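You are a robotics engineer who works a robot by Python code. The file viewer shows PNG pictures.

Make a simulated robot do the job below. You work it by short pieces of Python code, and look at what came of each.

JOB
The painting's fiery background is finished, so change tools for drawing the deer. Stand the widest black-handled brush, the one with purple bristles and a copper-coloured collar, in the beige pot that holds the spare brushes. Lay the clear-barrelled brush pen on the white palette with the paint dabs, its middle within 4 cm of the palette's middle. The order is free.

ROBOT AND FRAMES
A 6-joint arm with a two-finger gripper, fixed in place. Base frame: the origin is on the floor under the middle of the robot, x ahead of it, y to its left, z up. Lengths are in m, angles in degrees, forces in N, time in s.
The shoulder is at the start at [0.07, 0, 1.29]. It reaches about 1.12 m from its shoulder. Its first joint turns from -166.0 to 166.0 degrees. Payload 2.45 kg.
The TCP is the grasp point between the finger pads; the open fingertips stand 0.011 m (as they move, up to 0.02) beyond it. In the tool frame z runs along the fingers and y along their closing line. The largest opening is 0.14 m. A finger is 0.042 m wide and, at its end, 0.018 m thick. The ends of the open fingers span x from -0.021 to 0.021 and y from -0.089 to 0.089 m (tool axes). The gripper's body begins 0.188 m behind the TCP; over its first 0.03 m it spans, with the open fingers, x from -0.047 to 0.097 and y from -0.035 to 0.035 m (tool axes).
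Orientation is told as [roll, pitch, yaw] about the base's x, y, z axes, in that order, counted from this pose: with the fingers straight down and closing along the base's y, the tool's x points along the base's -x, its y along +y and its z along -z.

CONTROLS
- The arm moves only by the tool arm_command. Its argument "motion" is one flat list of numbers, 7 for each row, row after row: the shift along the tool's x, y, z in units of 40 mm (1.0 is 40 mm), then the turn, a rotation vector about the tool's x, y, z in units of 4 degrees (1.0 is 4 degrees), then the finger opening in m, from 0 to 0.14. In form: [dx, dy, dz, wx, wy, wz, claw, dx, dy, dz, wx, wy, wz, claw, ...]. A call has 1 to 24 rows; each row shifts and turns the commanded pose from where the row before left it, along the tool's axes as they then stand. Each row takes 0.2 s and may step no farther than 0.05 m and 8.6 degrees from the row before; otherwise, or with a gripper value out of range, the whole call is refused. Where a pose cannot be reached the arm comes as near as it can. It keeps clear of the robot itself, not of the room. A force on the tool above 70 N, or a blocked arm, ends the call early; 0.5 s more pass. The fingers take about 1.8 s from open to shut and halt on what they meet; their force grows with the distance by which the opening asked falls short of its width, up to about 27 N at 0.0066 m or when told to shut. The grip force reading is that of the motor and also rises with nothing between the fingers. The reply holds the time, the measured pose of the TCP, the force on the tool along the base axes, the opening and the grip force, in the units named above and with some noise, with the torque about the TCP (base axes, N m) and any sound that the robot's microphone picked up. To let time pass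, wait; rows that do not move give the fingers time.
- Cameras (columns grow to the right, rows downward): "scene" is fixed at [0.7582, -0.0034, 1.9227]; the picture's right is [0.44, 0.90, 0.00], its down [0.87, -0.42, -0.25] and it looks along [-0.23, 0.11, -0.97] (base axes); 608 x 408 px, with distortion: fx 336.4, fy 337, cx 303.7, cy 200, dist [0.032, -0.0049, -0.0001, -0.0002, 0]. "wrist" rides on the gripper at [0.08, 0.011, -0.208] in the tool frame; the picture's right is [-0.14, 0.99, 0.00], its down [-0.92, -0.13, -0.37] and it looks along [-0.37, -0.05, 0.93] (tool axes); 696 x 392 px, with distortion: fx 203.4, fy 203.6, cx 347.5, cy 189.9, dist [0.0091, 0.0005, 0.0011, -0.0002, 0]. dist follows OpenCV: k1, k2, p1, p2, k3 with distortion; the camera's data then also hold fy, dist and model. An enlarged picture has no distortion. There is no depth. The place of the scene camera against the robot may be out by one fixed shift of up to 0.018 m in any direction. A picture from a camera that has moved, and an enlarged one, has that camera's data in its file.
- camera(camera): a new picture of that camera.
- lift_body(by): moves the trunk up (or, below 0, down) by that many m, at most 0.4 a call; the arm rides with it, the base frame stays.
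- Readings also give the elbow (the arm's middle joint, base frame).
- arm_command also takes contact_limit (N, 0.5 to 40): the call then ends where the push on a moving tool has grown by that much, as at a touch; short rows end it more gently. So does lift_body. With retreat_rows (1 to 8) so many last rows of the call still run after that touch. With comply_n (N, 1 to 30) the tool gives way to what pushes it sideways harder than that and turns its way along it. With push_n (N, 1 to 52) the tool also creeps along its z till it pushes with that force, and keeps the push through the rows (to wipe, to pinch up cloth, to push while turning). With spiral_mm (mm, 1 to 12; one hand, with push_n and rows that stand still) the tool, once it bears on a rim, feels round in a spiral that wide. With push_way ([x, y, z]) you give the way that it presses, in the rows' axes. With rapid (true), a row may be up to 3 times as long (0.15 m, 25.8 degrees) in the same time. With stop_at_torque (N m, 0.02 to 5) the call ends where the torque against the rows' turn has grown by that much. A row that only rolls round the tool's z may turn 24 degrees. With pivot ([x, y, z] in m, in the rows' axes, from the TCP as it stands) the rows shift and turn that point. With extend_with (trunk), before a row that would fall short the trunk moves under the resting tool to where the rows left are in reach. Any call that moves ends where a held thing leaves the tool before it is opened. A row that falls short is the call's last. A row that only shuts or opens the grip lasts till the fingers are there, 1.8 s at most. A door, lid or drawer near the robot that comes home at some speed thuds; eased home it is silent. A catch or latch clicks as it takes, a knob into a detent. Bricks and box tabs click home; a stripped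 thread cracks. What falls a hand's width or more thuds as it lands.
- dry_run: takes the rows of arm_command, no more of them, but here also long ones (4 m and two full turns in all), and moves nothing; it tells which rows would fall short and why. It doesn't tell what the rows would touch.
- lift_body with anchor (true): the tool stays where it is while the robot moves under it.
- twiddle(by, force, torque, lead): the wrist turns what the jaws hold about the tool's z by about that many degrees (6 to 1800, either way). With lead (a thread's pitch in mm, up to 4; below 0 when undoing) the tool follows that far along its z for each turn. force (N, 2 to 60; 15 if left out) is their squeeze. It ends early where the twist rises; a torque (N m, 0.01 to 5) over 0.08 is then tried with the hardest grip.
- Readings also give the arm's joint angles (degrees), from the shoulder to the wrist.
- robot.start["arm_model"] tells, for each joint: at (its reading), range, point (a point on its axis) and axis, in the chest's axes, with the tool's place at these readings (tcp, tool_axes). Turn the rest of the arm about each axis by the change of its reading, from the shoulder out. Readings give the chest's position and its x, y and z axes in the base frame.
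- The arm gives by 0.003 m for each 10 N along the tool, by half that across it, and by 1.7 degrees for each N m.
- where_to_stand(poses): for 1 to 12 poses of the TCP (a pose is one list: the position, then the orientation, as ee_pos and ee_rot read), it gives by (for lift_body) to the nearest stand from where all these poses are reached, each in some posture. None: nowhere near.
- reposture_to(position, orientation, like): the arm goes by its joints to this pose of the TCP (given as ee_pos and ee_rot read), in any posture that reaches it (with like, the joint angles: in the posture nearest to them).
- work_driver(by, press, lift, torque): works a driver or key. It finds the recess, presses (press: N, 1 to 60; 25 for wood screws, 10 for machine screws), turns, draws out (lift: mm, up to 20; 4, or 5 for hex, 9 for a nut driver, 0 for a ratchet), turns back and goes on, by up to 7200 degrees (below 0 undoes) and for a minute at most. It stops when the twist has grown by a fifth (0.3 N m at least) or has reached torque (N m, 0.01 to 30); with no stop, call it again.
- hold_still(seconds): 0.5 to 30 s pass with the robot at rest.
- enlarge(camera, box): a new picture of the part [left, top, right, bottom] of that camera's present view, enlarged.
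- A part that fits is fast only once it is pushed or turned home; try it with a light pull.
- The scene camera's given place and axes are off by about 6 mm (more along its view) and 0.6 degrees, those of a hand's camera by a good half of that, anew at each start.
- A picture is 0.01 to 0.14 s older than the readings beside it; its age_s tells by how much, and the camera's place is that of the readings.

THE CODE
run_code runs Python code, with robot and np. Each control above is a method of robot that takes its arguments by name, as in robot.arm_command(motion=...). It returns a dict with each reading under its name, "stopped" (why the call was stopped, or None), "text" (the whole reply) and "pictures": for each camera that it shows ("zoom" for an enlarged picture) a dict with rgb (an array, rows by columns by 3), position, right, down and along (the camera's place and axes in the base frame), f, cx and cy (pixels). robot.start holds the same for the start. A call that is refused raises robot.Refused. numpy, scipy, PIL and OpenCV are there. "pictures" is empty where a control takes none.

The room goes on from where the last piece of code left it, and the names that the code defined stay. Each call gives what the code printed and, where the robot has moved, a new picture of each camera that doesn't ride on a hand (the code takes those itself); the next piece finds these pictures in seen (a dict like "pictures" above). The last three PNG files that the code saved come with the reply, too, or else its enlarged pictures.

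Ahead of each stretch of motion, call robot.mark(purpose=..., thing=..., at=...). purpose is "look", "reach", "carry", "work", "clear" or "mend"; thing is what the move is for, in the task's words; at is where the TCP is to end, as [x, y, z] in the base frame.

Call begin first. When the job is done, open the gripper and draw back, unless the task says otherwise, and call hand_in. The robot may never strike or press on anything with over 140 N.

Request:
begin()

```text
The code runs in /workdir/runs/start0.
t: 0.0
ee_pos: [0.437, -0.2075, 1.0795]
ee_rot: [0.0, 0.0, 0.0]
ft_force: [0.3, -0.1, 0.4]
wrist_torque: [-0.02, -0.03, 0.03]
finger_gap: 0.14
grip_force: 0.0
joint angles: [29.5, 16.2, 0.0, 126.0, 0.0, 37.9, -29.5]
elbow: [0.2063, -0.0758, 1.6781]
trunk travel left (down, up): [-0.1, 0.13]
chest position: [0.0398, 0.0003, 1.2905]
chest axes: [[1.0, 0.0004, 0.0], [-0.0004, 1.0, 0.0], [0.0, 0.0, 1.0]]
at 0 s; pictures: scene
```

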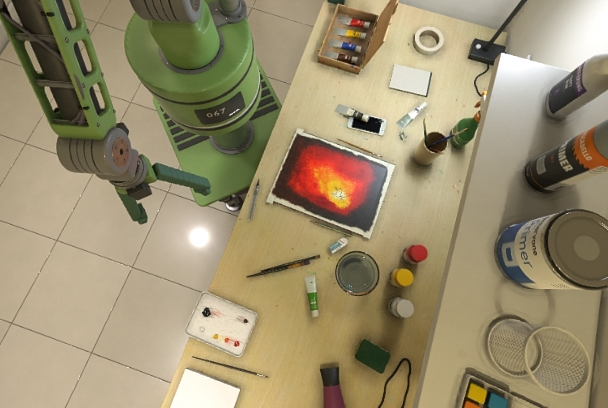

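```python
print(robot.start.keys())
for k,v in robot.start.items():
    if k!='pictures': print(k, v)
p=robot.start['pictures']['scene']
print({k:v for k,v in p.items() if k!='rgb'})
from PIL import Image
r=robot.enlarge(camera='scene', box=[170,220,370,400])
Image.fromarray(r['pictures']['zoom']['rgb']).save('z1.png')
print({k:v for k,v in r['pictures']['zoom'].items() if k!='rgb'}, r['pictures']['zoom']['rgb'].shape)
r=robot.enlarge(camera='scene', box=[220,130,420,270])
Image.fromarray(r['pictures']['zoom']['rgb']).save('z2.png')
r=robot.enlarge(camera='scene', box=[370,70,510,190])
Image.fromarray(r['pictures']['zoom']['rgb']).save('z3.png')
```

```text
dict_keys(['stopped', 'text', 't', 'ee_pos', 'ee_rot', 'ft_force', 'wrist_torque', 'finger_gap', 'grip_force', 'joint angles', 'elbow', 'trunk travel left (down, up)', 'chest position', 'chest axes', 'pictures', 'arm_model'])
stopped None
text t: 0.0
ee_pos: [0.437, -0.2075, 1.0795]
ee_rot: [0.0, 0.0, 0.0]
ft_force: [0.3, -0.1, 0.4]
wrist_torque: [-0.02, -0.03, 0.03]
finger_gap: 0.14
grip_force: 0.0
joint angles: [29.5, 16.2, 0.0, 126.0, 0.0, 37.9, -29.5]
elbow: [0.2063, -0.0758, 1.6781]
trunk travel left (down, up): [-0.1, 0.13]
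chest position: [0.0398, 0.0003, 1.2905]
chest axes: [[1.0, 0.0004, 0.0], [-0.0004, 1.0, 0.0], [0.0, 0.0, 1.0]]
t 0.0
ee_pos [0.437, -0.2075, 1.0795]
ee_rot [0.0, 0.0, 0.0]
ft_force [0.3, -0.1, 0.4]
wrist_torque [-0.02, -0.03, 0.03]
finger_gap 0.14
grip_force 0.0
joint angles [29.5, 16.2, 0.0, 126.0, 0.0, 37.9, -29.5]
elbow [0.2063, -0.0758, 1.6781]
trunk travel left (down, up) [-0.1, 0.13]
chest position [0.0398, 0.0003, 1.2905]
chest axes [[1.0, 0.0004, 0.0], [-0.0004, 1.0, 0.0], [0.0, 0.0, 1.0]]
arm_model {'at': [29.45, 16.16, 0.0, 125.97, 0.0, 37.87, -29.48], 'range': [[-164.0, 164.0], [-84.0, 118.0], [0.0, 0.0], [2.0, 147.0], [-164.0, 164.0], [-115.0, 115.0], [-172.0, 172.0]], 'point': [[0.03, 0.0, -0.175], [0.03, 0.0, 0.0], [0.0602, -0.0171, 0.1199], [0.1643, -0.0758, 0.3884], [0.2575, -0.1285, 0.316], [0.3971, -0.2073, 0.1099], [0.3971, -0.2073, 0.0399]], 'axis': [[0.0, 0.0, -1.0], [0.4917, 0.8707, 0.0], [0.0, 0.0, 0.0], [0.4917, 0.8707, 0.0], [0.5345, -0.3018, -0.7894], [0.4917, 0.8708, -0.0001], [0.0, 0.0, -1.0]], 'slides': [False, False, False, False, False, False, False], 'tcp': [0.3971, -0.2073, -0.2101], 'tool_axes': [[-1.0, -0.0005, 0.0], [-0.0005, 1.0, 0.0], [0.0, 0.0, -1.0]]}
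{'position': array([ 0.7582, -0.0034,  1.9227]), 'right': array([0.4376, 0.8992, 0.    ]), 'down': array([ 0.8695, -0.4232, -0.2549]), 'along': array([-0.2292,  0.1116, -0.967 ]), 'f': 336.4, 'cx': 303.7, 'cy': 200.0, 'fy': 337.0, 'dist': array([ 0.032 , -0.0049, -0.0001, -0.0002,  0.    ]), 'model': 'radial', 'age_s': 0.035}
{'position': array([ 0.7582, -0.0034,  1.9227]), 'right': array([0.4376, 0.8992, 0.    ]), 'down': array([ 0.8695, -0.4232, -0.2549]), 'along': array([-0.2292,  0.1116, -0.967 ]), 'f': 775.8, 'cx': 380.9, 'cy': -46.0, 'age_s': 0.035} (410, 608, 3)
at 0 s; pictures: z1.png, z2.png, z3.png
```

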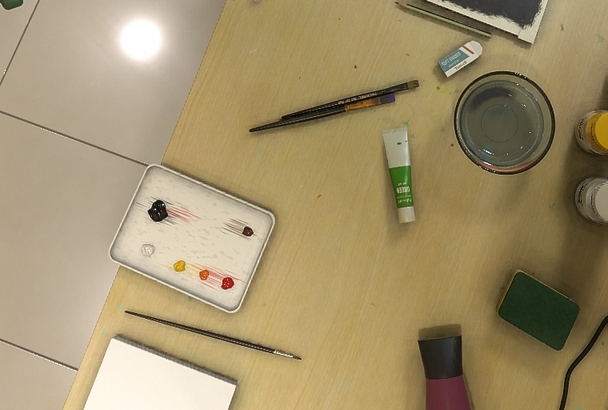

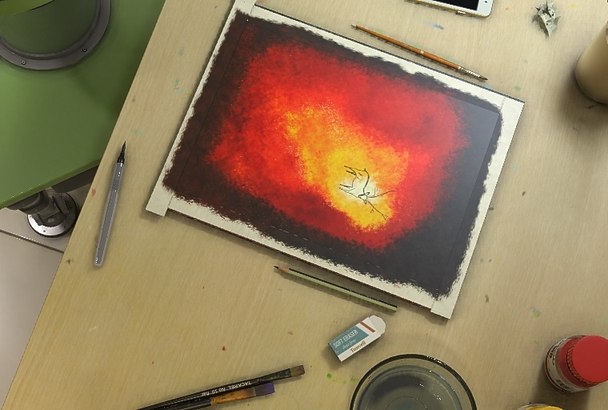

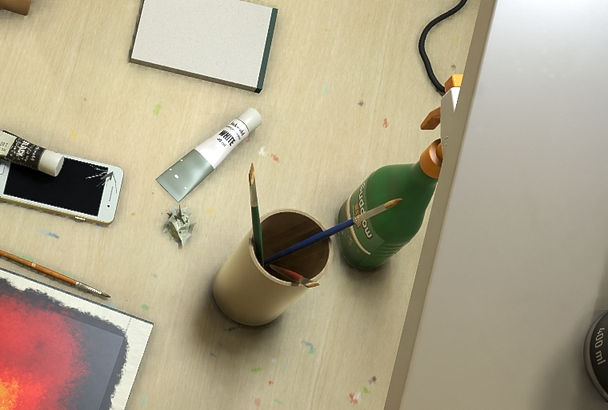

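```python
Z={}
def zoom(name,box,cam='scene'):
    r=robot.enlarge(camera=cam, box=box)
    Z[name]=r['pictures']['zoom']
    im=Image.fromarray(r['pictures']['zoom']['rgb'])
    im=im.resize((im.width*2,im.height*2),Image.LANCZOS)
    im.save(name+'.png')
    print(name,{k:v for k,v in r['pictures']['zoom'].items() if k!='rgb'}, r['pictures']['zoom']['rgb'].shape)
zoom('br',[240,238,330,298])
zoom('pen',[210,170,300,230])
zoom('pot',[395,105,485,175])
```

```text
br {'position': array([ 0.7582, -0.0034,  1.9227]), 'right': array([0.4376, 0.8992, 0.    ]), 'down': array([ 0.8695, -0.4232, -0.2549]), 'along': array([-0.2292,  0.1116, -0.967 ]), 'f': 2275.2, 'cx': 430.1, 'cy': -253.4, 'age_s': 0.035} (410, 608, 3)
pen {'position': array([ 0.7582, -0.0034,  1.9227]), 'right': array([0.4376, 0.8992, 0.    ]), 'down': array([ 0.8695, -0.4232, -0.2549]), 'along': array([-0.2292,  0.1116, -0.967 ]), 'f': 2279.3, 'cx': 633.1, 'cy': 204.7, 'age_s': 0.035} (410, 608, 3)
pot {'position': array([ 0.7582, -0.0034,  1.9227]), 'right': array([0.4376, 0.8992, 0.    ]), 'down': array([ 0.8695, -0.4232, -0.2549]), 'along': array([-0.2292,  0.1116, -0.967 ]), 'f': 1980.1, 'cx': -492.4, 'cy': 555.3, 'age_s': 0.035} (410, 608, 3)
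at 0 s; pictures: br.png, pen.png, pot.png
```

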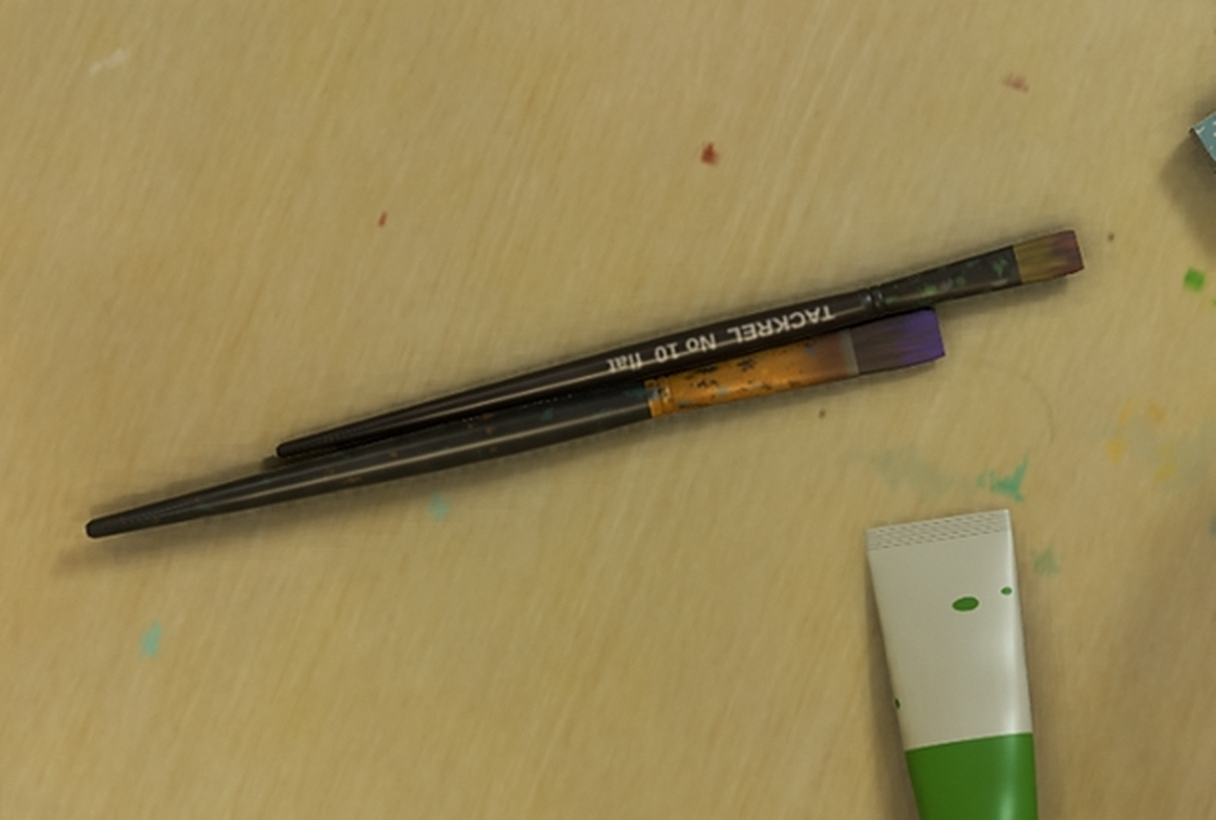

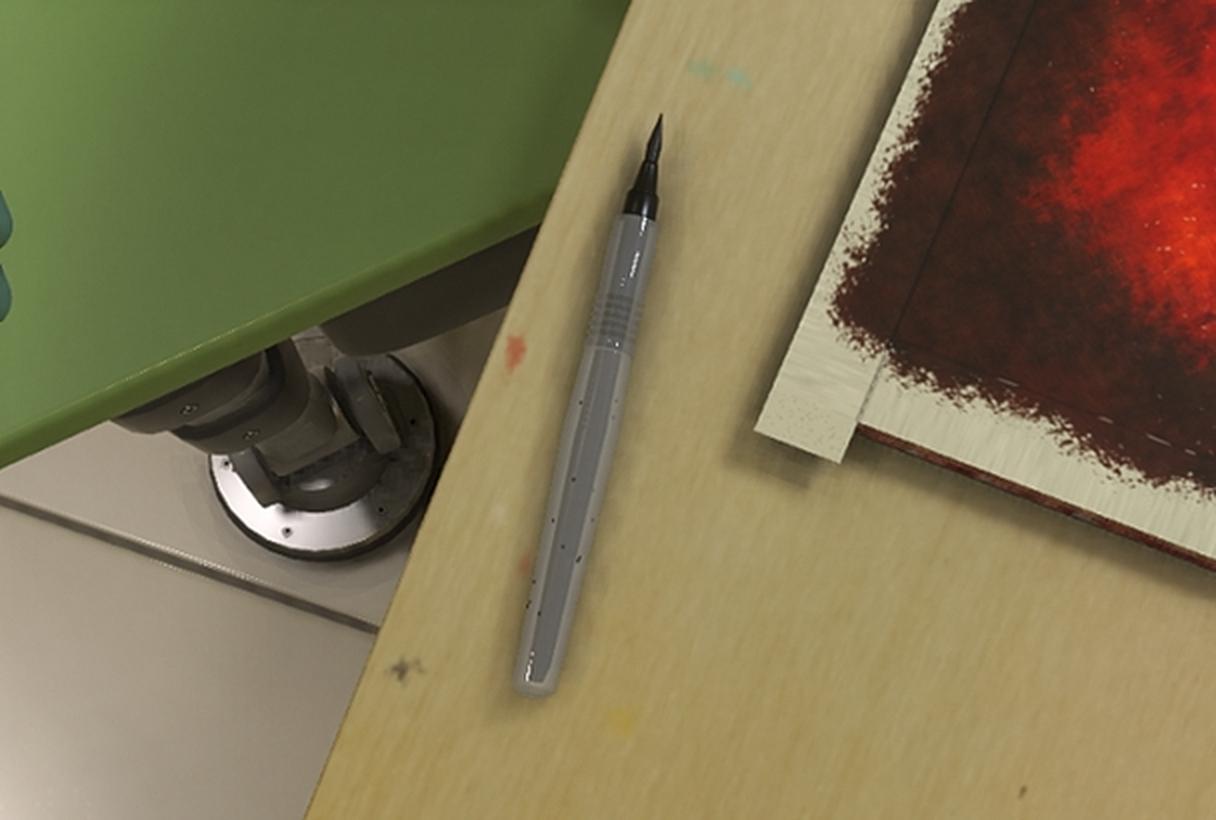

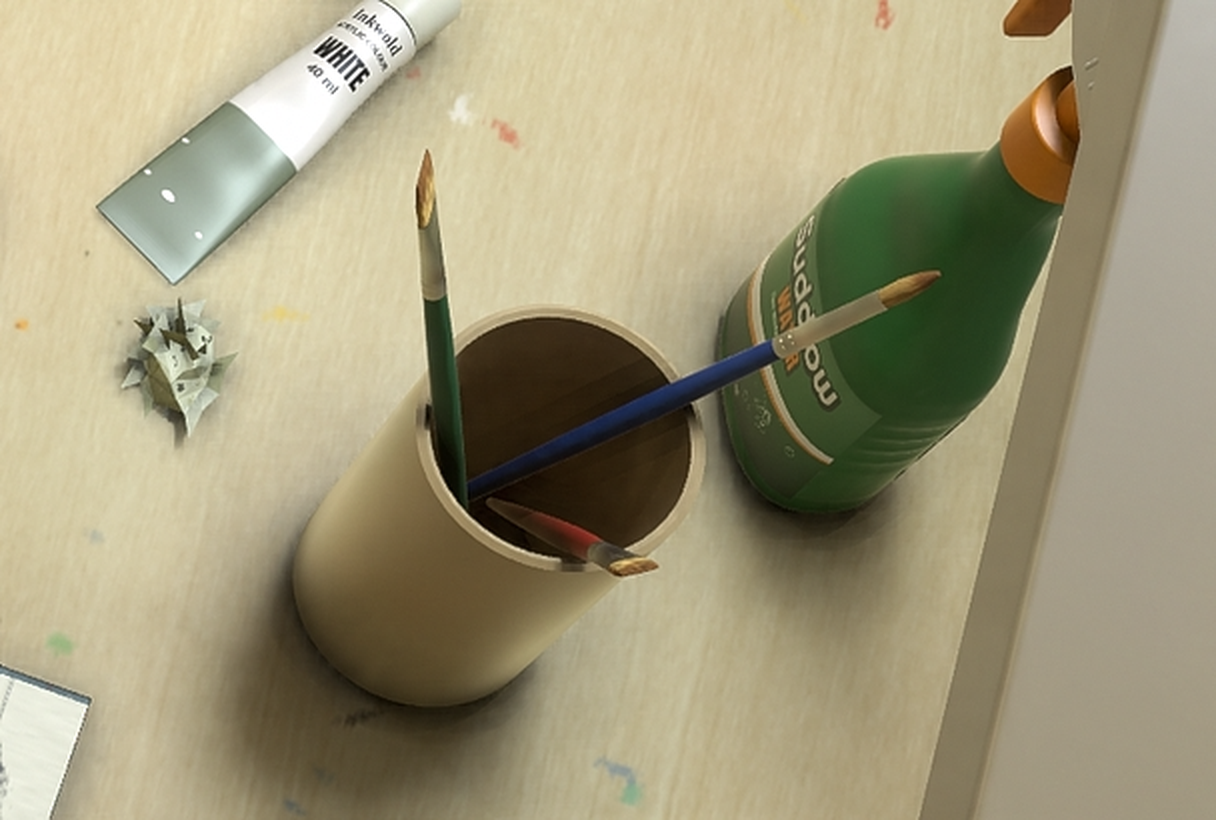

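```python
r=robot.camera(camera='wrist')
W0=r['pictures']['wrist']
print({k:v for k,v in W0.items() if k!='rgb'})
im=Image.fromarray(W0['rgb']); im.resize((im.width*2,im.height*2),Image.LANCZOS).save('w0.png')
S0=robot.start['pictures']['scene']
im=Image.fromarray(S0['rgb']); im.resize((im.width*2,im.height*2),Image.LANCZOS).save('s0.png')
```

```text
{'position': array([ 0.3562, -0.196 ,  1.288 ]), 'right': array([1.364e-01, 9.906e-01, 9.000e-04]), 'down': array([ 0.9214, -0.1272,  0.3674]), 'along': array([ 0.364 , -0.0492, -0.9301]), 'f': 203.4, 'cx': 347.5, 'cy': 189.9, 'fy': 203.6, 'dist': array([ 0.0091,  0.0005,  0.0011, -0.0002,  0.    ]), 'model': 'radial', 'age_s': 0.037}
at 0 s; pictures: w0.png, s0.png
```

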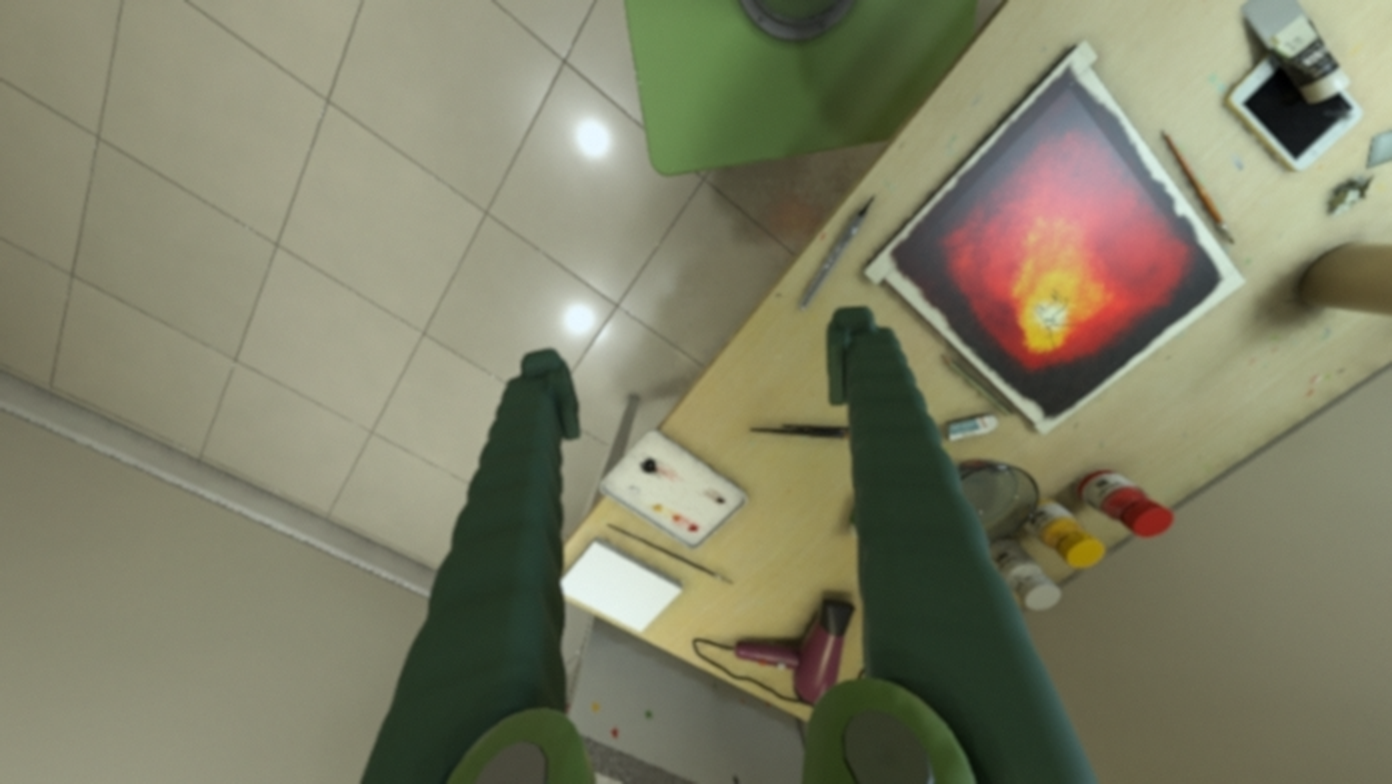

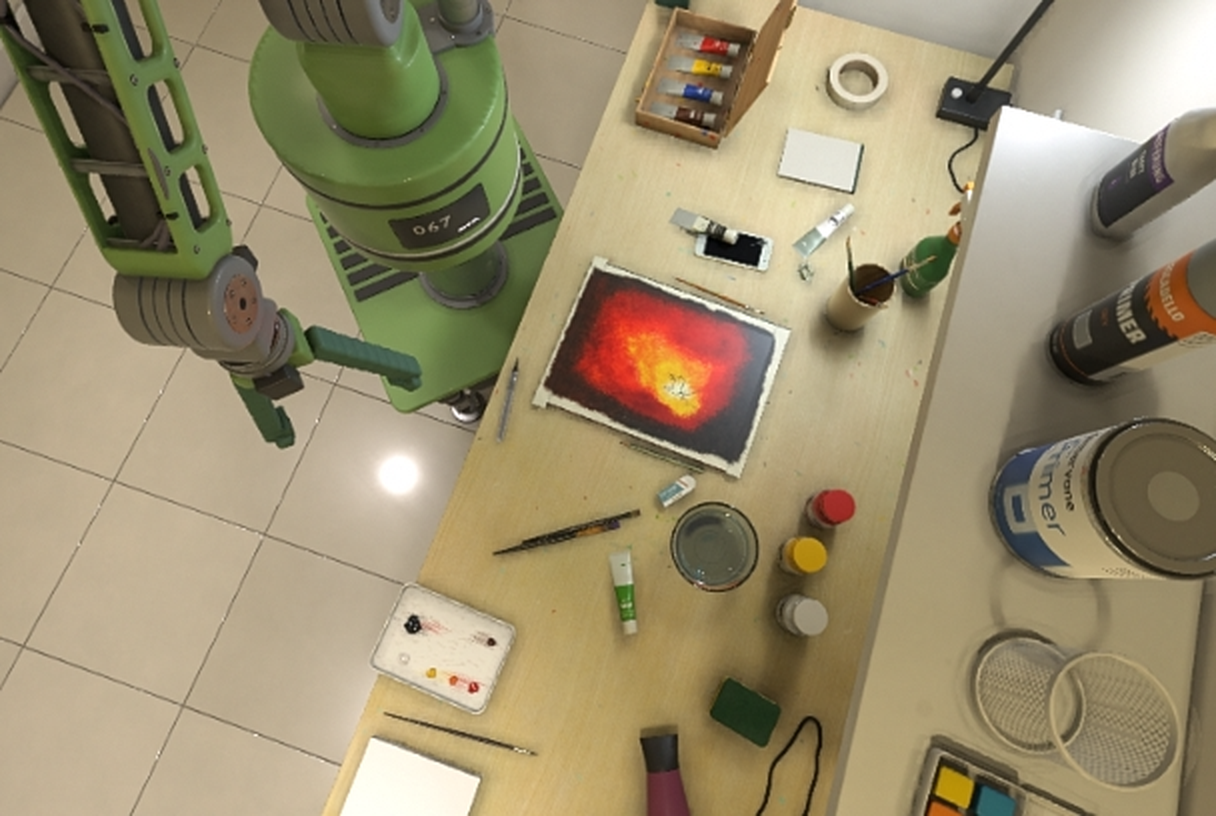

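```python
zoom('wpen',[380,80,480,170],'wrist')
zoom('wbr',[290,190,430,290],'wrist')
zoom('wpot',[560,60,696,180],'wrist')
```

```text
wpen {'position': array([ 0.3562, -0.196 ,  1.288 ]), 'right': array([1.364e-01, 9.906e-01, 9.000e-04]), 'down': array([ 0.9214, -0.1272,  0.3674]), 'along': array([ 0.364 , -0.0492, -0.9301]), 'f': 882.3, 'cx': -8.9, 'cy': 475.5, 'age_s': 0.037} (390, 696, 3)
wbr {'position': array([ 0.3562, -0.196 ,  1.288 ]), 'right': array([1.364e-01, 9.906e-01, 9.000e-04]), 'down': array([ 0.9214, -0.1272,  0.3674]), 'along': array([ 0.364 , -0.0492, -0.9301]), 'f': 796.1, 'cx': 299.1, 'cy': -0.4, 'age_s': 0.037} (390, 696, 3)
wpot {'position': array([ 0.3562, -0.196 ,  1.288 ]), 'right': array([1.364e-01, 9.906e-01, 9.000e-04]), 'down': array([ 0.9214, -0.1272,  0.3674]), 'along': array([ 0.364 , -0.0492, -0.9301]), 'f': 668.8, 'cx': -485.1, 'cy': 422.4, 'age_s': 0.037} (390, 696, 3)
at 0 s; pictures: wpen.png, wbr.png, wpot.png
```

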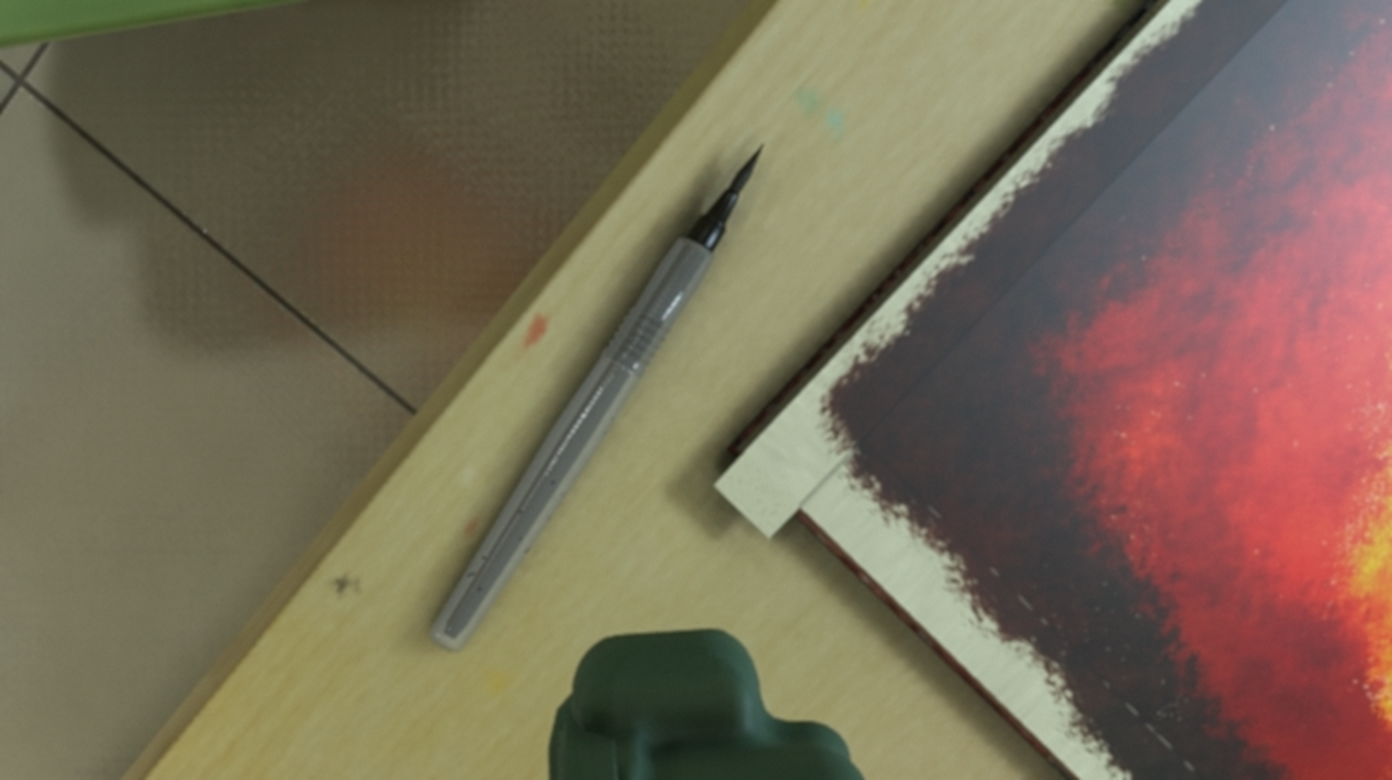

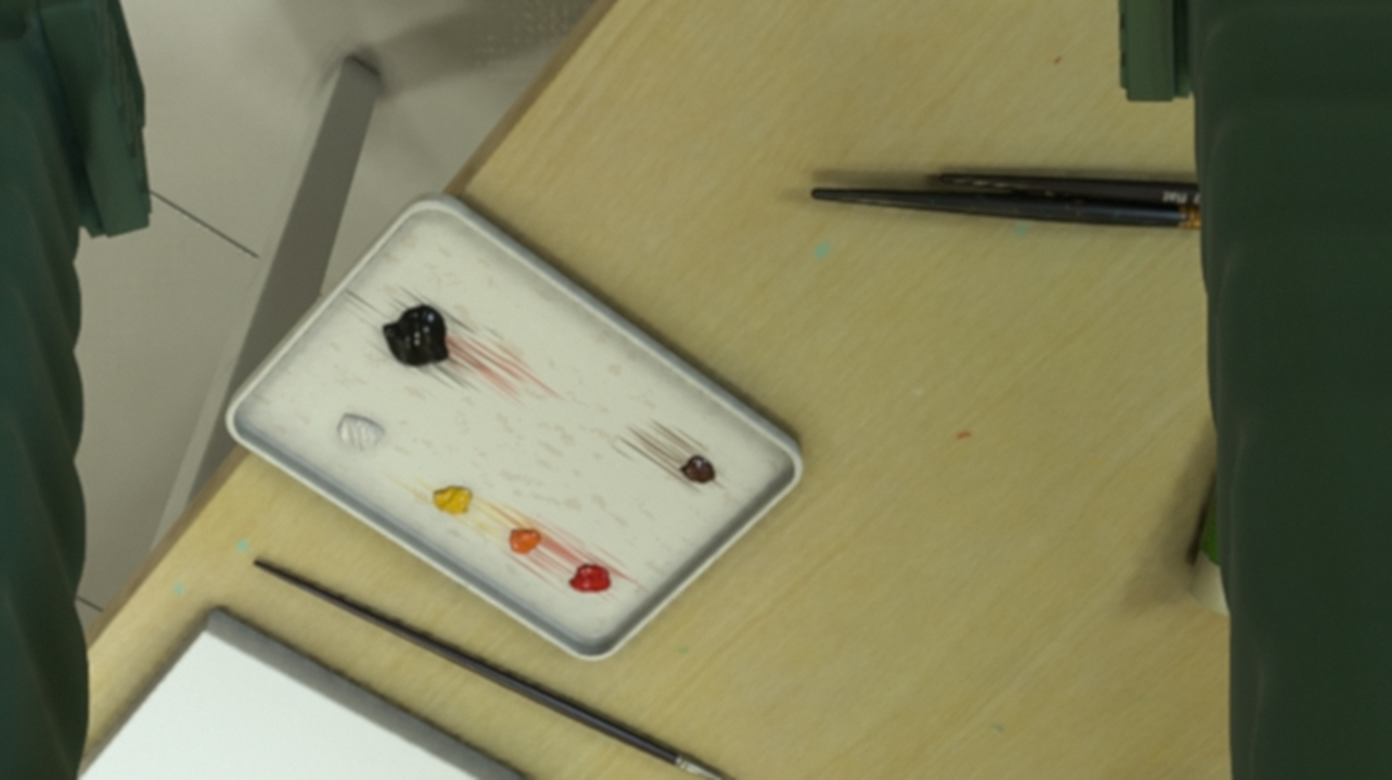

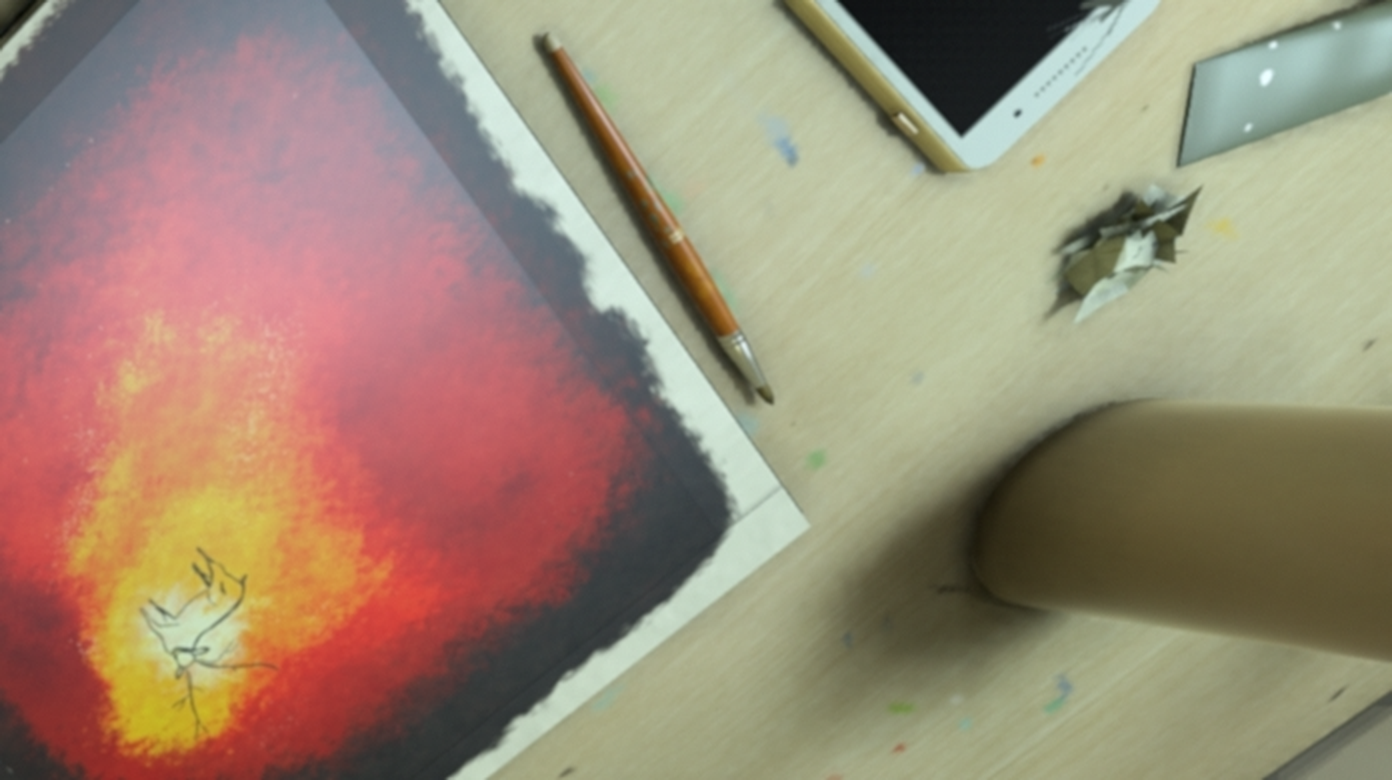

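```python
import cv2
from scipy.spatial.transform import Rotation as Rot
np.set_printoptions(precision=4,suppress=True,linewidth=160)
def ray(P,u,v,s=2):
    u=(u+0.5)/s-0.5; v=(v+0.5)/s-0.5
    fy=P.get('fy',P['f'])
    if 'dist' in P:
        K=np.array([[P['f'],0,P['cx']],[0,fy,P['cy']],[0,0,1]])
        x,y=cv2.undistortPoints(np.array([[[u,v]]],float),K,np.array(P['dist']))[0,0]
    else:
        x=(u-P['cx'])/P['f']; y=(v-P['cy'])/fy
    d=x*np.array(P['right'])+y*np.array(P['down'])+np.array(P['along'])
    return np.array(P['position'],float), d/np.linalg.norm(d)
def tri(rays):
    A=np.zeros((3,3)); b=np.zeros(3)
    for o,d in rays:
        M=np.eye(3)-np.outer(d,d); A+=M; b+=M@o
    x=np.linalg.solve(A,b)
    return x,[np.linalg.norm(np.cross(x-o,d)) for o,d in rays]
def onz(P,u,v,z,s=2):
    o,d=ray(P,u,v,s); return o+d*(z-o[2])/d[2]
def proj(P,X,s=2):
    X=np.array(X,float)-np.array(P['position'])
    c=np.array([X@np.array(P['right']),X@np.array(P['down']),X@np.array(P['along'])])
    fy=P.get('fy',P['f'])
    if 'dist' in P:
        K=np.array([[P['f'],0,P['cx']],[0,fy,P['cy']],[0,0,1]])
        uv=cv2.projectPoints(c[None],np.zeros(3),np.zeros(3),K,np.array(P['dist']))[0][0,0]
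    else:
        uv=np.array([P['cx']+P['f']*c[0]/c[2],P['cy']+fy*c[1]/c[2]])
    return (uv+0.5)*s-0.5
pairs=[('red','pen',(515,352),'wpen',(537,329)),('star','pen',(403,669),'wpen',(344,583)),('teal','pen',(737,77),'wpen',(835,120)),('yel','pen',(622,720),'wpen',(496,681)),
('pentip','pen',(661,114),'wpen',(763,144)),('penend','pen',(535,693),'wpen',(445,645)),('tape1','pen',(755,430),'wpen',(715,486)),('tape2','pen',(840,463),'wpen',(770,538)),
('teal1','br',(151,639),'wbr',(822,250)),('teal2','br',(439,507),'wbr',(1021,231)),('red2','br',(382,218),'wbr',(1058,60)),('bend','br',(87,530),'wbr',(812,193)),('b2end','br',(277,451),'wbr',(940,179)),
('or','pot',(21,324),'wpot',(1037,160)),('ye','pot',(283,314),'wpot',(1222,227)),('gr','pot',(60,643),'wpot',(817,459)),('bg','pot',(630,795),'wpot',(1055,705)),('tape3','pot',(91,698),'wpot',(809,523)),('blg','pot',(95,536),'wpot',(917,378))]
for n,a,pa,b,pb in pairs:
    x,e=tri([ray(Z[a],*pa),ray(Z[b],*pb)]); print(n,x,np.round(e,4))
```

```text
red [ 0.392  -0.0447  0.7813] [0.0056 0.0056]
star [ 0.4548 -0.1025  0.7825] [0.0034 0.0034]
teal [0.3487 0.0376 0.7746] [0.0077 0.0077]
yel [ 0.4903 -0.0585  0.7765] [0.004 0.004]
pentip [0.3522 0.0151 0.7837] [0.0075 0.0075]
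penend [ 0.4759 -0.0749  0.7843] [0.0037 0.0037]
tape1 [0.4397 0.0025 0.7853] [0.0058 0.0058]
tape2 [0.4566 0.0187 0.7834] [0.0057 0.0057]
teal1 [ 0.6703 -0.1546  0.7692] [0. 0.]
teal2 [ 0.6728 -0.079   0.7675] [0.0013 0.0013]
red2 [ 0.6028 -0.063   0.7706] [0.0023 0.0023]
bend [ 0.6404 -0.1569  0.7789] [0.0001 0.0001]
b2end [ 0.6433 -0.1089  0.7739] [0.0011 0.0011]
or [0.3954 0.5328 0.7525] [0.0091 0.0091]
ye [0.4285 0.6113 0.7509] [0.0088 0.0088]
gr [0.4952 0.489  0.7534] [0.0083 0.0083]
bg [0.6153 0.6257 0.75  ] [0.0073 0.0073]
tape3 [0.5176 0.4846 0.7616] [0.0089 0.0089]
blg [0.4688 0.5173 0.7528] [0.0086 0.0086]
at 0 s; pictures: none, as the robot has not moved
```

```python
zoom('fing',[110,150,230,235])
zoom('pal',[175,285,275,365])
zoom('wfing',[240,130,460,250],'wrist')
from scipy.optimize import least_squares
R0=np.diag([-1.,1,-1])
def Rof(rpy): return Rot.from_euler('xyz',rpy,degrees=True).as_matrix()@R0
def rpyof(R): return Rot.from_matrix(R@R0.T).as_euler('xyz',degrees=True)
for n in ['wpen','wbr','wpot','wfing']: Z[n]['cam']='wrist'
for n in ['pen','br','pot','fing','pal']: Z[n]['cam']='scene'
CAL=np.zeros(12)
def corr(P,cal=None):
    cal=CAL if cal is None else cal
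    c=cal[:6] if P['cam']=='scene' else cal[6:12]
    B=np.stack([P['right'],P['down'],P['along']],1)
    U,_,Vt=np.linalg.svd(B); B=U@Vt
    Q={k:v for k,v in P.items()}
    Q['position']=np.array(P['position'])+B@c[:3]
    B2=B@Rot.from_rotvec(c[3:6]).as_matrix()
    Q['right'],Q['down'],Q['along']=B2[:,0],B2[:,1],B2[:,2]
    return Q
flat={'red','star','teal','yel','teal1','teal2','red2','or','ye','gr','bg','blg'}
OBS={n:[(a,pa),(b,pb)] for n,a,pa,b,pb in pairs}
def BA(OBS,flat,zprior=None,sig=1.5,verbose=True):
    names=list(OBS)
    X0=np.array([tri([ray(Z[a],*p) for a,p in OBS[n]])[0] for n in names])
    def res(x):
        cal=x[:12]; zt=x[12]; X=x[13:].reshape(-1,3)
        Q={a:corr(Z[a],cal) for a in set(a for n in names for a,_ in OBS[n])}
        r=[]
        for n,Xi in zip(names,X):
            for a,p in OBS[n]:
                s=np.hypot(sig,2*Z[a]['f']*0.0006)
                r+=list((proj(Q[a],Xi)-np.array(p))/s)
            if n in flat: r.append((Xi[2]-zt)/0.0002)
        r+=list(cal[:3]/0.011)+list(cal[3:6]/np.radians(0.5))+list(cal[6:9]/0.003)+list(cal[9:12]/np.radians(0.3))
        if zprior is not None: r.append((zt-zprior[0])/zprior[1])
        return np.array(r)
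    s=least_squares(res,np.r_[np.zeros(12),0.77,X0.ravel()],x_scale=0.01,loss='soft_l1',f_scale=2)
    C=np.linalg.inv(s.jac.T@s.jac); sd=np.sqrt(np.diag(C))
    X=dict(zip(names,s.x[13:].reshape(-1,3)))
    if verbose:
        print('cost',s.cost,'n',len(s.fun),'cal',s.x[:12],'zt',s.x[12],'+-',sd[12])
        for i,n in enumerate(names): print(n,X[n],sd[13+3*i:16+3*i],[np.round(proj(corr(Z[a],s.x[:12]),X[n])-np.array(p),1).tolist() for a,p in OBS[n]])
    return s.x[:12],s.x[12],X
CAL,ZT,X=BA(OBS,flat)
```

```text
fing {'position': array([ 0.7582, -0.0034,  1.9227]), 'right': array([0.4376, 0.8992, 0.    ]), 'down': array([ 0.8695, -0.4232, -0.2549]), 'along': array([-0.2292,  0.1116, -0.967 ]), 'f': 1628.0, 'cx': 945.7, 'cy': 240.7, 'age_s': 0.035} (410, 608, 3)
pal {'position': array([ 0.7582, -0.0034,  1.9227]), 'right': array([0.4376, 0.8992, 0.    ]), 'down': array([ 0.8695, -0.4232, -0.2549]), 'along': array([-0.2292,  0.1116, -0.967 ]), 'f': 1741.2, 'cx': 708.5, 'cy': -436.5, 'age_s': 0.035} (410, 608, 3)
wfing {'position': array([ 0.3562, -0.196 ,  1.288 ]), 'right': array([0.1364, 0.9906, 0.0009]), 'down': array([ 0.9214, -0.1272,  0.3674]), 'along': array([ 0.364 , -0.0492, -0.9301]), 'f': 645.3, 'cx': 339.9, 'cy': 194.5, 'age_s': 0.037} (390, 696, 3)
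cost 3.1907074748901874 n 100 cal [ 0.0065  0.0118  0.0053 -0.0054  0.0062 -0.0045 -0.0002 -0.0005 -0.0008 -0.0014  0.0008  0.0011] zt 0.7378033903248739 +- 0.01017902075451759
red [ 0.399  -0.0361  0.7378] [0.0036 0.0042 0.0102] [[0.6, -0.9], [-0.3, 0.2]]
star [ 0.4656 -0.0971  0.7378] [0.0038 0.0037 0.0102] [[0.2, -0.1], [-0.1, -0.0]]
teal [0.3543 0.0488 0.7378] [0.0038 0.0052 0.0102] [[0.5, 0.0], [-0.2, -0.1]]
yel [ 0.503  -0.0511  0.7378] [0.004  0.0041 0.0102] [[-0.7, 0.8], [0.4, -0.2]]
pentip [0.3577 0.0256 0.7456] [0.0037 0.005  0.0103] [[-0.1, 0.2], [0.0, -0.0]]
penend [ 0.4879 -0.0682  0.7437] [0.0039 0.0039 0.0102] [[-0.0, 0.0], [0.0, -0.0]]
tape1 [0.4497 0.0123 0.7491] [0.0038 0.0047 0.0101] [[-0.2, 0.5], [0.1, -0.1]]
tape2 [0.4675 0.0289 0.7491] [0.0039 0.0049 0.0101] [[0.0, -0.1], [-0.0, 0.0]]
teal1 [ 0.6902 -0.1517  0.7378] [0.006  0.0037 0.0102] [[-0.7, -0.2], [0.3, 0.3]]
teal2 [ 0.6923 -0.0732  0.7378] [0.0061 0.0041 0.0102] [[0.2, 0.0], [-0.1, -0.1]]
red2 [ 0.6201 -0.0563  0.7378] [0.0052 0.0041 0.0102] [[0.3, 0.2], [-0.1, -0.1]]
bend [ 0.6596 -0.1542  0.7458] [0.0056 0.0036 0.0101] [[0.5, -0.4], [-0.3, 0.1]]
b2end [ 0.6623 -0.1041  0.7421] [0.0056 0.0038 0.0102] [[-0.3, 0.4], [0.2, -0.1]]
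or [0.4045 0.5461 0.7378] [0.005  0.0129 0.0102] [[0.4, -0.6], [-0.2, 0.0]]
ye [0.4381 0.6245 0.7378] [0.0052 0.0142 0.0102] [[-0.2, -0.7], [0.0, 0.3]]
gr [0.506  0.503  0.7378] [0.0051 0.0121 0.0102] [[0.2, -0.3], [-0.1, -0.0]]
bg [0.6276 0.6397 0.7378] [0.0064 0.0144 0.0102] [[-0.4, -1.5], [-0.0, 0.8]]
tape3 [0.5292 0.4984 0.7458] [0.0052 0.012  0.0101] [[-0.3, 3.6], [0.6, -1.0]]
blg [0.4792 0.531  0.7378] [0.0051 0.0126 0.0102] [[0.1, -0.2], [-0.1, 0.0]]
at 0 s; pictures: fing.png, pal.png, wfing.png
```

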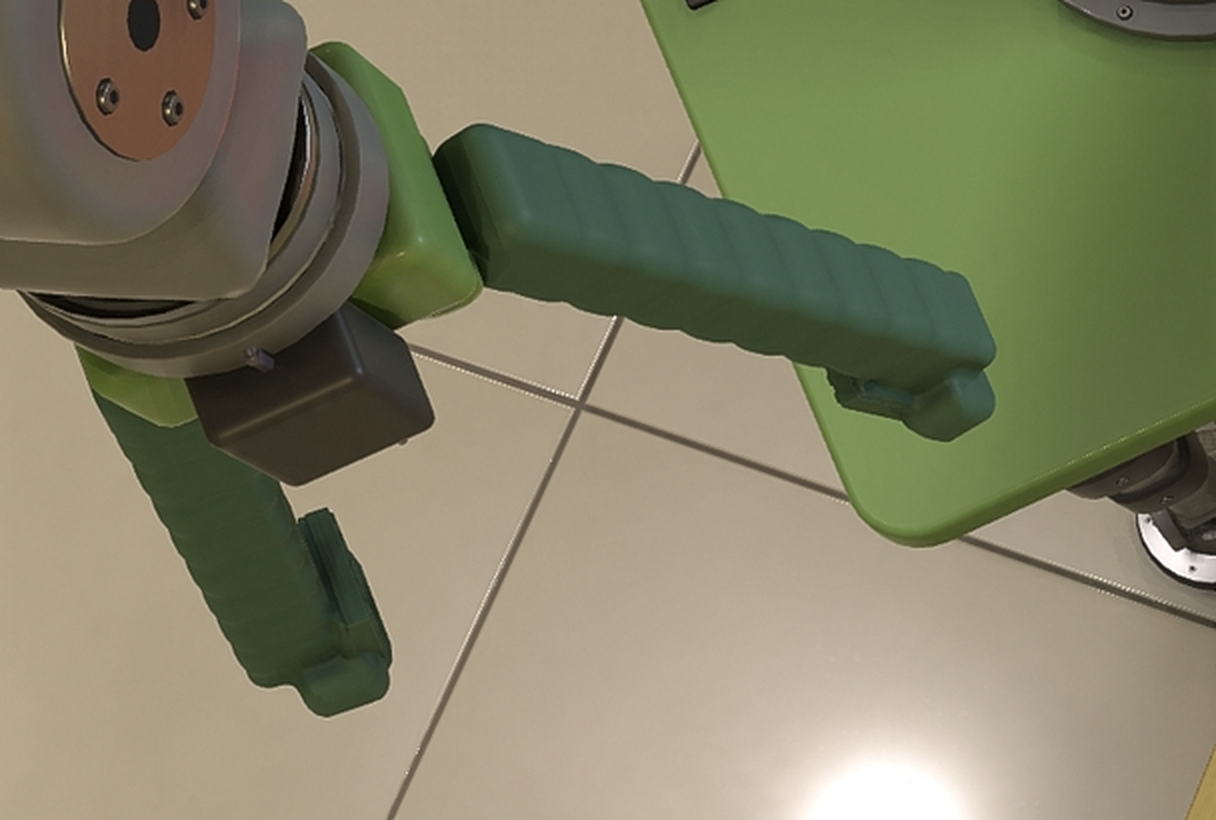

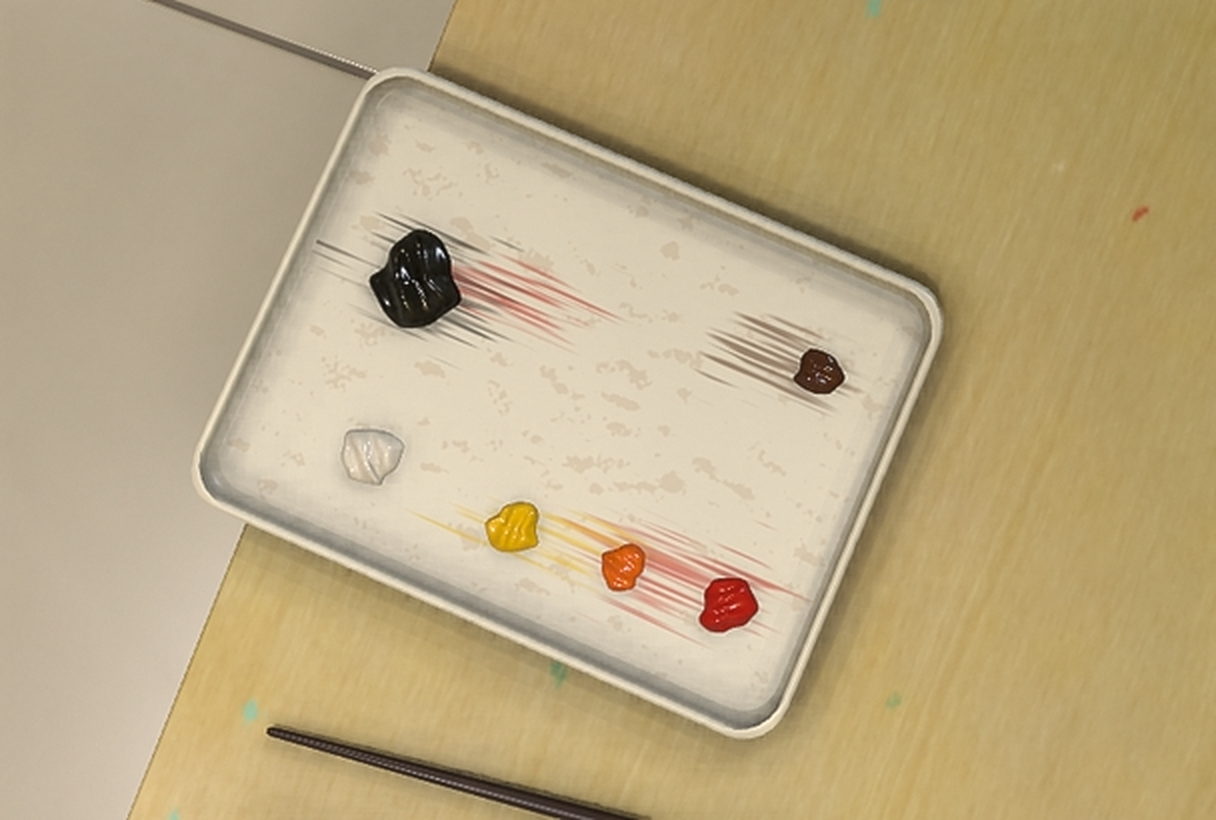

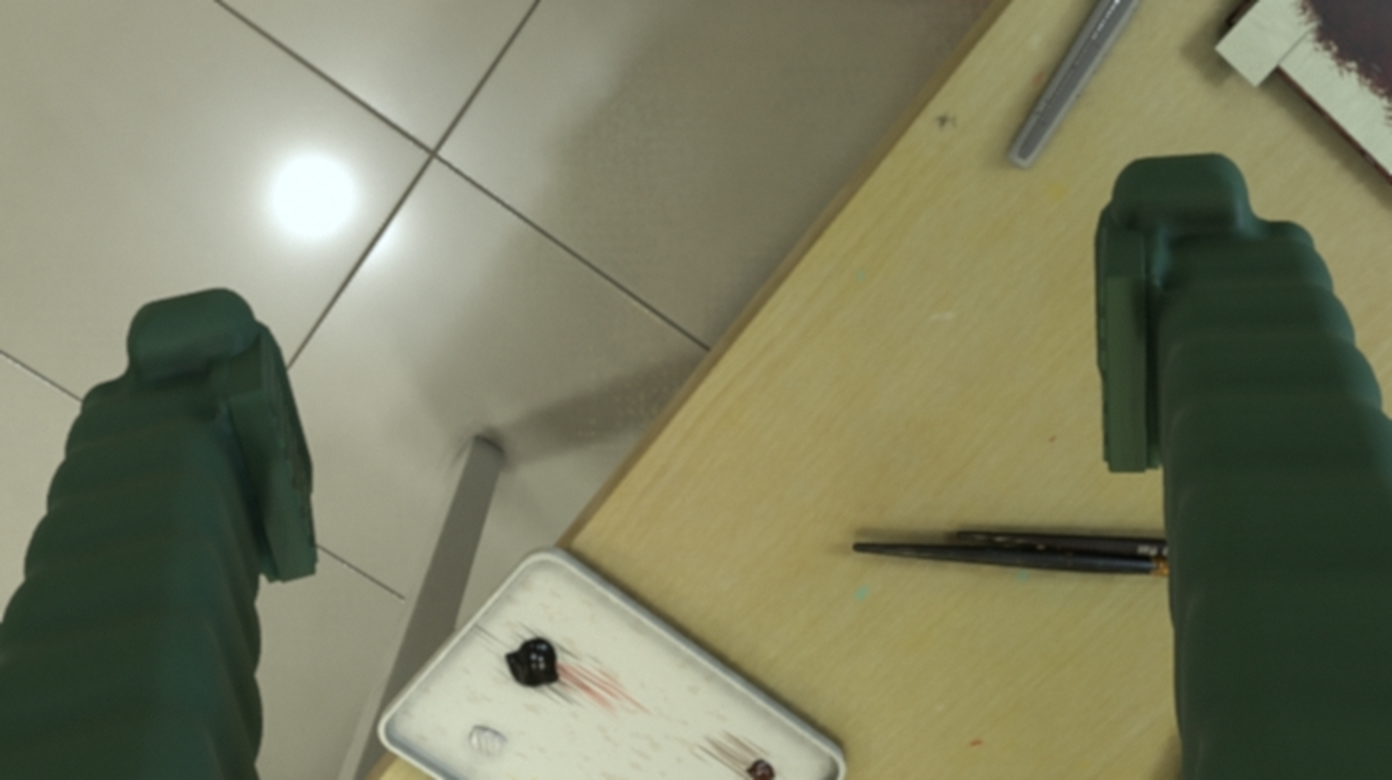

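```python
from scipy.spatial.transform import Slerp
from scipy.interpolate import CubicSpline, PchipInterpolator
ST={'p':np.array(robot.start['ee_pos'],float),'R':Rof(robot.start['ee_rot']),'g':0.14}
def rows_from(poses,p=None,R=None):
    p=ST['p'].copy() if p is None else p; R=ST['R'].copy() if R is None else R
    rows=[]
    for q,Q,g in poses:
        d=R.T@(q-p); w=Rot.from_matrix(R.T@Q).as_rotvec(degrees=True)
        rows.append(list(d/0.04)+list(w/4)+[float(g)])
        p,R=q,Q
    return np.array(rows)
def path(wps,vmax=0.042,wmax=7.5,nmin=3,start=None,gspan=(0,1)):
    # wps: list of (p,R,g); smooth path through them with eased ends
    s0=(ST['p'],ST['R'],ST['g']) if start is None else start
    W=[s0]+[(np.array(p,float),R,g) for p,R,g in wps]
    P=np.array([w[0] for w in W]); Rs=Rot.from_matrix(np.array([w[1] for w in W])); G=np.array([w[2] for w in W])
    seg=[max(np.linalg.norm(P[i+1]-P[i])/vmax,np.degrees((Rs[i].inv()*Rs[i+1]).magnitude())/wmax,0.3) for i in range(len(W)-1)]
    t=np.r_[0,np.cumsum(seg)]
    fp=PchipInterpolator(t,P) if len(W)>2 else (lambda x: np.array([np.interp(x,t,P[:,k]) for k in range(3)]).T)
    sl=Slerp(t,Rs)
    n=max(nmin,int(np.ceil(t[-1])))
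    while True:
        v=np.minimum(1,np.minimum(np.arange(1,n+1)/2.5,np.arange(n,0,-1)/3.0)); u=np.minimum(np.cumsum(v)/v.sum()*t[-1],t[-1])
        poses=list(zip(fp(u),sl(u).as_matrix(),np.interp(u,t,G)))
        rows=rows_from(poses,s0[0],s0[1])
        if np.linalg.norm(rows[:,:3],axis=1).max()*0.04<=min(0.049,vmax*1.12) and np.linalg.norm(rows[:,3:6],axis=1).max()*4<=min(8.5,wmax*1.1): return poses
        n+=1
def show(r):
    print({k:r[k] for k in ['t','ee_pos','ee_rot','ft_force','wrist_torque','finger_gap','grip_force','joint angles','stopped'] if k in r})
    extra=[l for l in r['text'].split('\n') if not any(l.startswith(k) for k in ['t:','ee_','ft_force:','wrist_torque:','finger_gap','grip_force','joint','elbow','trunk','chest'])]
    if extra: print(extra)
LOG=[]
def run(poses,**kw):
    for i in range(0,len(poses),24):
        ch=poses[i:i+24]
        rows=rows_from(ch)
        r=robot.arm_command(motion=[float(x) for x in rows.ravel()],**kw)
        LOG.append(r); show(r)
        if r['stopped']:
            ST.update(p=np.array(r['ee_pos'],float),R=Rof(r['ee_rot']),g=ch[-1][2]); return r
        ST.update(p=np.array(ch[-1][0]),R=ch[-1][1],g=ch[-1][2])
    return r
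def dry(poses):
    rows=rows_from(poses)
    if len(rows)>24:
        idx=np.unique(np.linspace(0,len(poses)-1,24).round().astype(int)); rows=rows_from([poses[i] for i in idx])
    print(robot.dry_run(motion=[float(x) for x in rows.ravel()])['text'])
def zoom(name,box,cam='scene',save=True):
    r=robot.enlarge(camera=cam, box=box)
    Z[name]=r['pictures']['zoom']; Z[name]['cam']=cam; Z[name]['ee']=(r.get('ee_pos'),r.get('ee_rot'))
    im=Image.fromarray(Z[name]['rgb'])
    if save: im.resize((im.width*2,im.height*2),Image.LANCZOS).save(name+'.png')
def snap(name,cam='wrist',save=True):
    r=robot.camera(camera=cam)
    Z[name]=r['pictures'][cam]; Z[name]['cam']=cam; Z[name]['ee']=(r.get('ee_pos'),r.get('ee_rot'))
    im=Image.fromarray(Z[name]['rgb'])
    if save: im.resize((im.width*2,im.height*2),Image.LANCZOS).save(name+'.png')
d=X['penend']-X['pentip']; yaw_pen=np.degrees(np.arctan2(d[1],d[0])); print(yaw_pen,np.linalg.norm(d))
gp=X['pentip']+0.54*d
tgt=np.array([gp[0],gp[1],0.84])
pp=path([(tgt,Rof([0,0,yaw_pen]),0.036)])
print(len(pp)); dry(pp)
robot.mark(purpose='reach',thing='clear-barrelled brush pen',at=[float(gp[0]),float(gp[1]),0.76])
r=run(pp)
snap('w1')
```

```text
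-35.77702653304707 0.1604080462758503
9
every row is in reach
{'t': 2.3, 'ee_pos': [0.4276, -0.0237, 0.8379], 'ee_rot': [-0.3, -0.1, -35.5], 'ft_force': [0.2, 0.3, -0.2], 'wrist_torque': [0.06, -0.01, 0.04], 'finger_gap': 0.0355, 'grip_force': 0.1, 'joint angles': [3.6, 47.1, 0.0, 134.9, 5.9, -1.9, 26.0], 'stopped': None}
at 2 s; pictures: scene, w1.png
```

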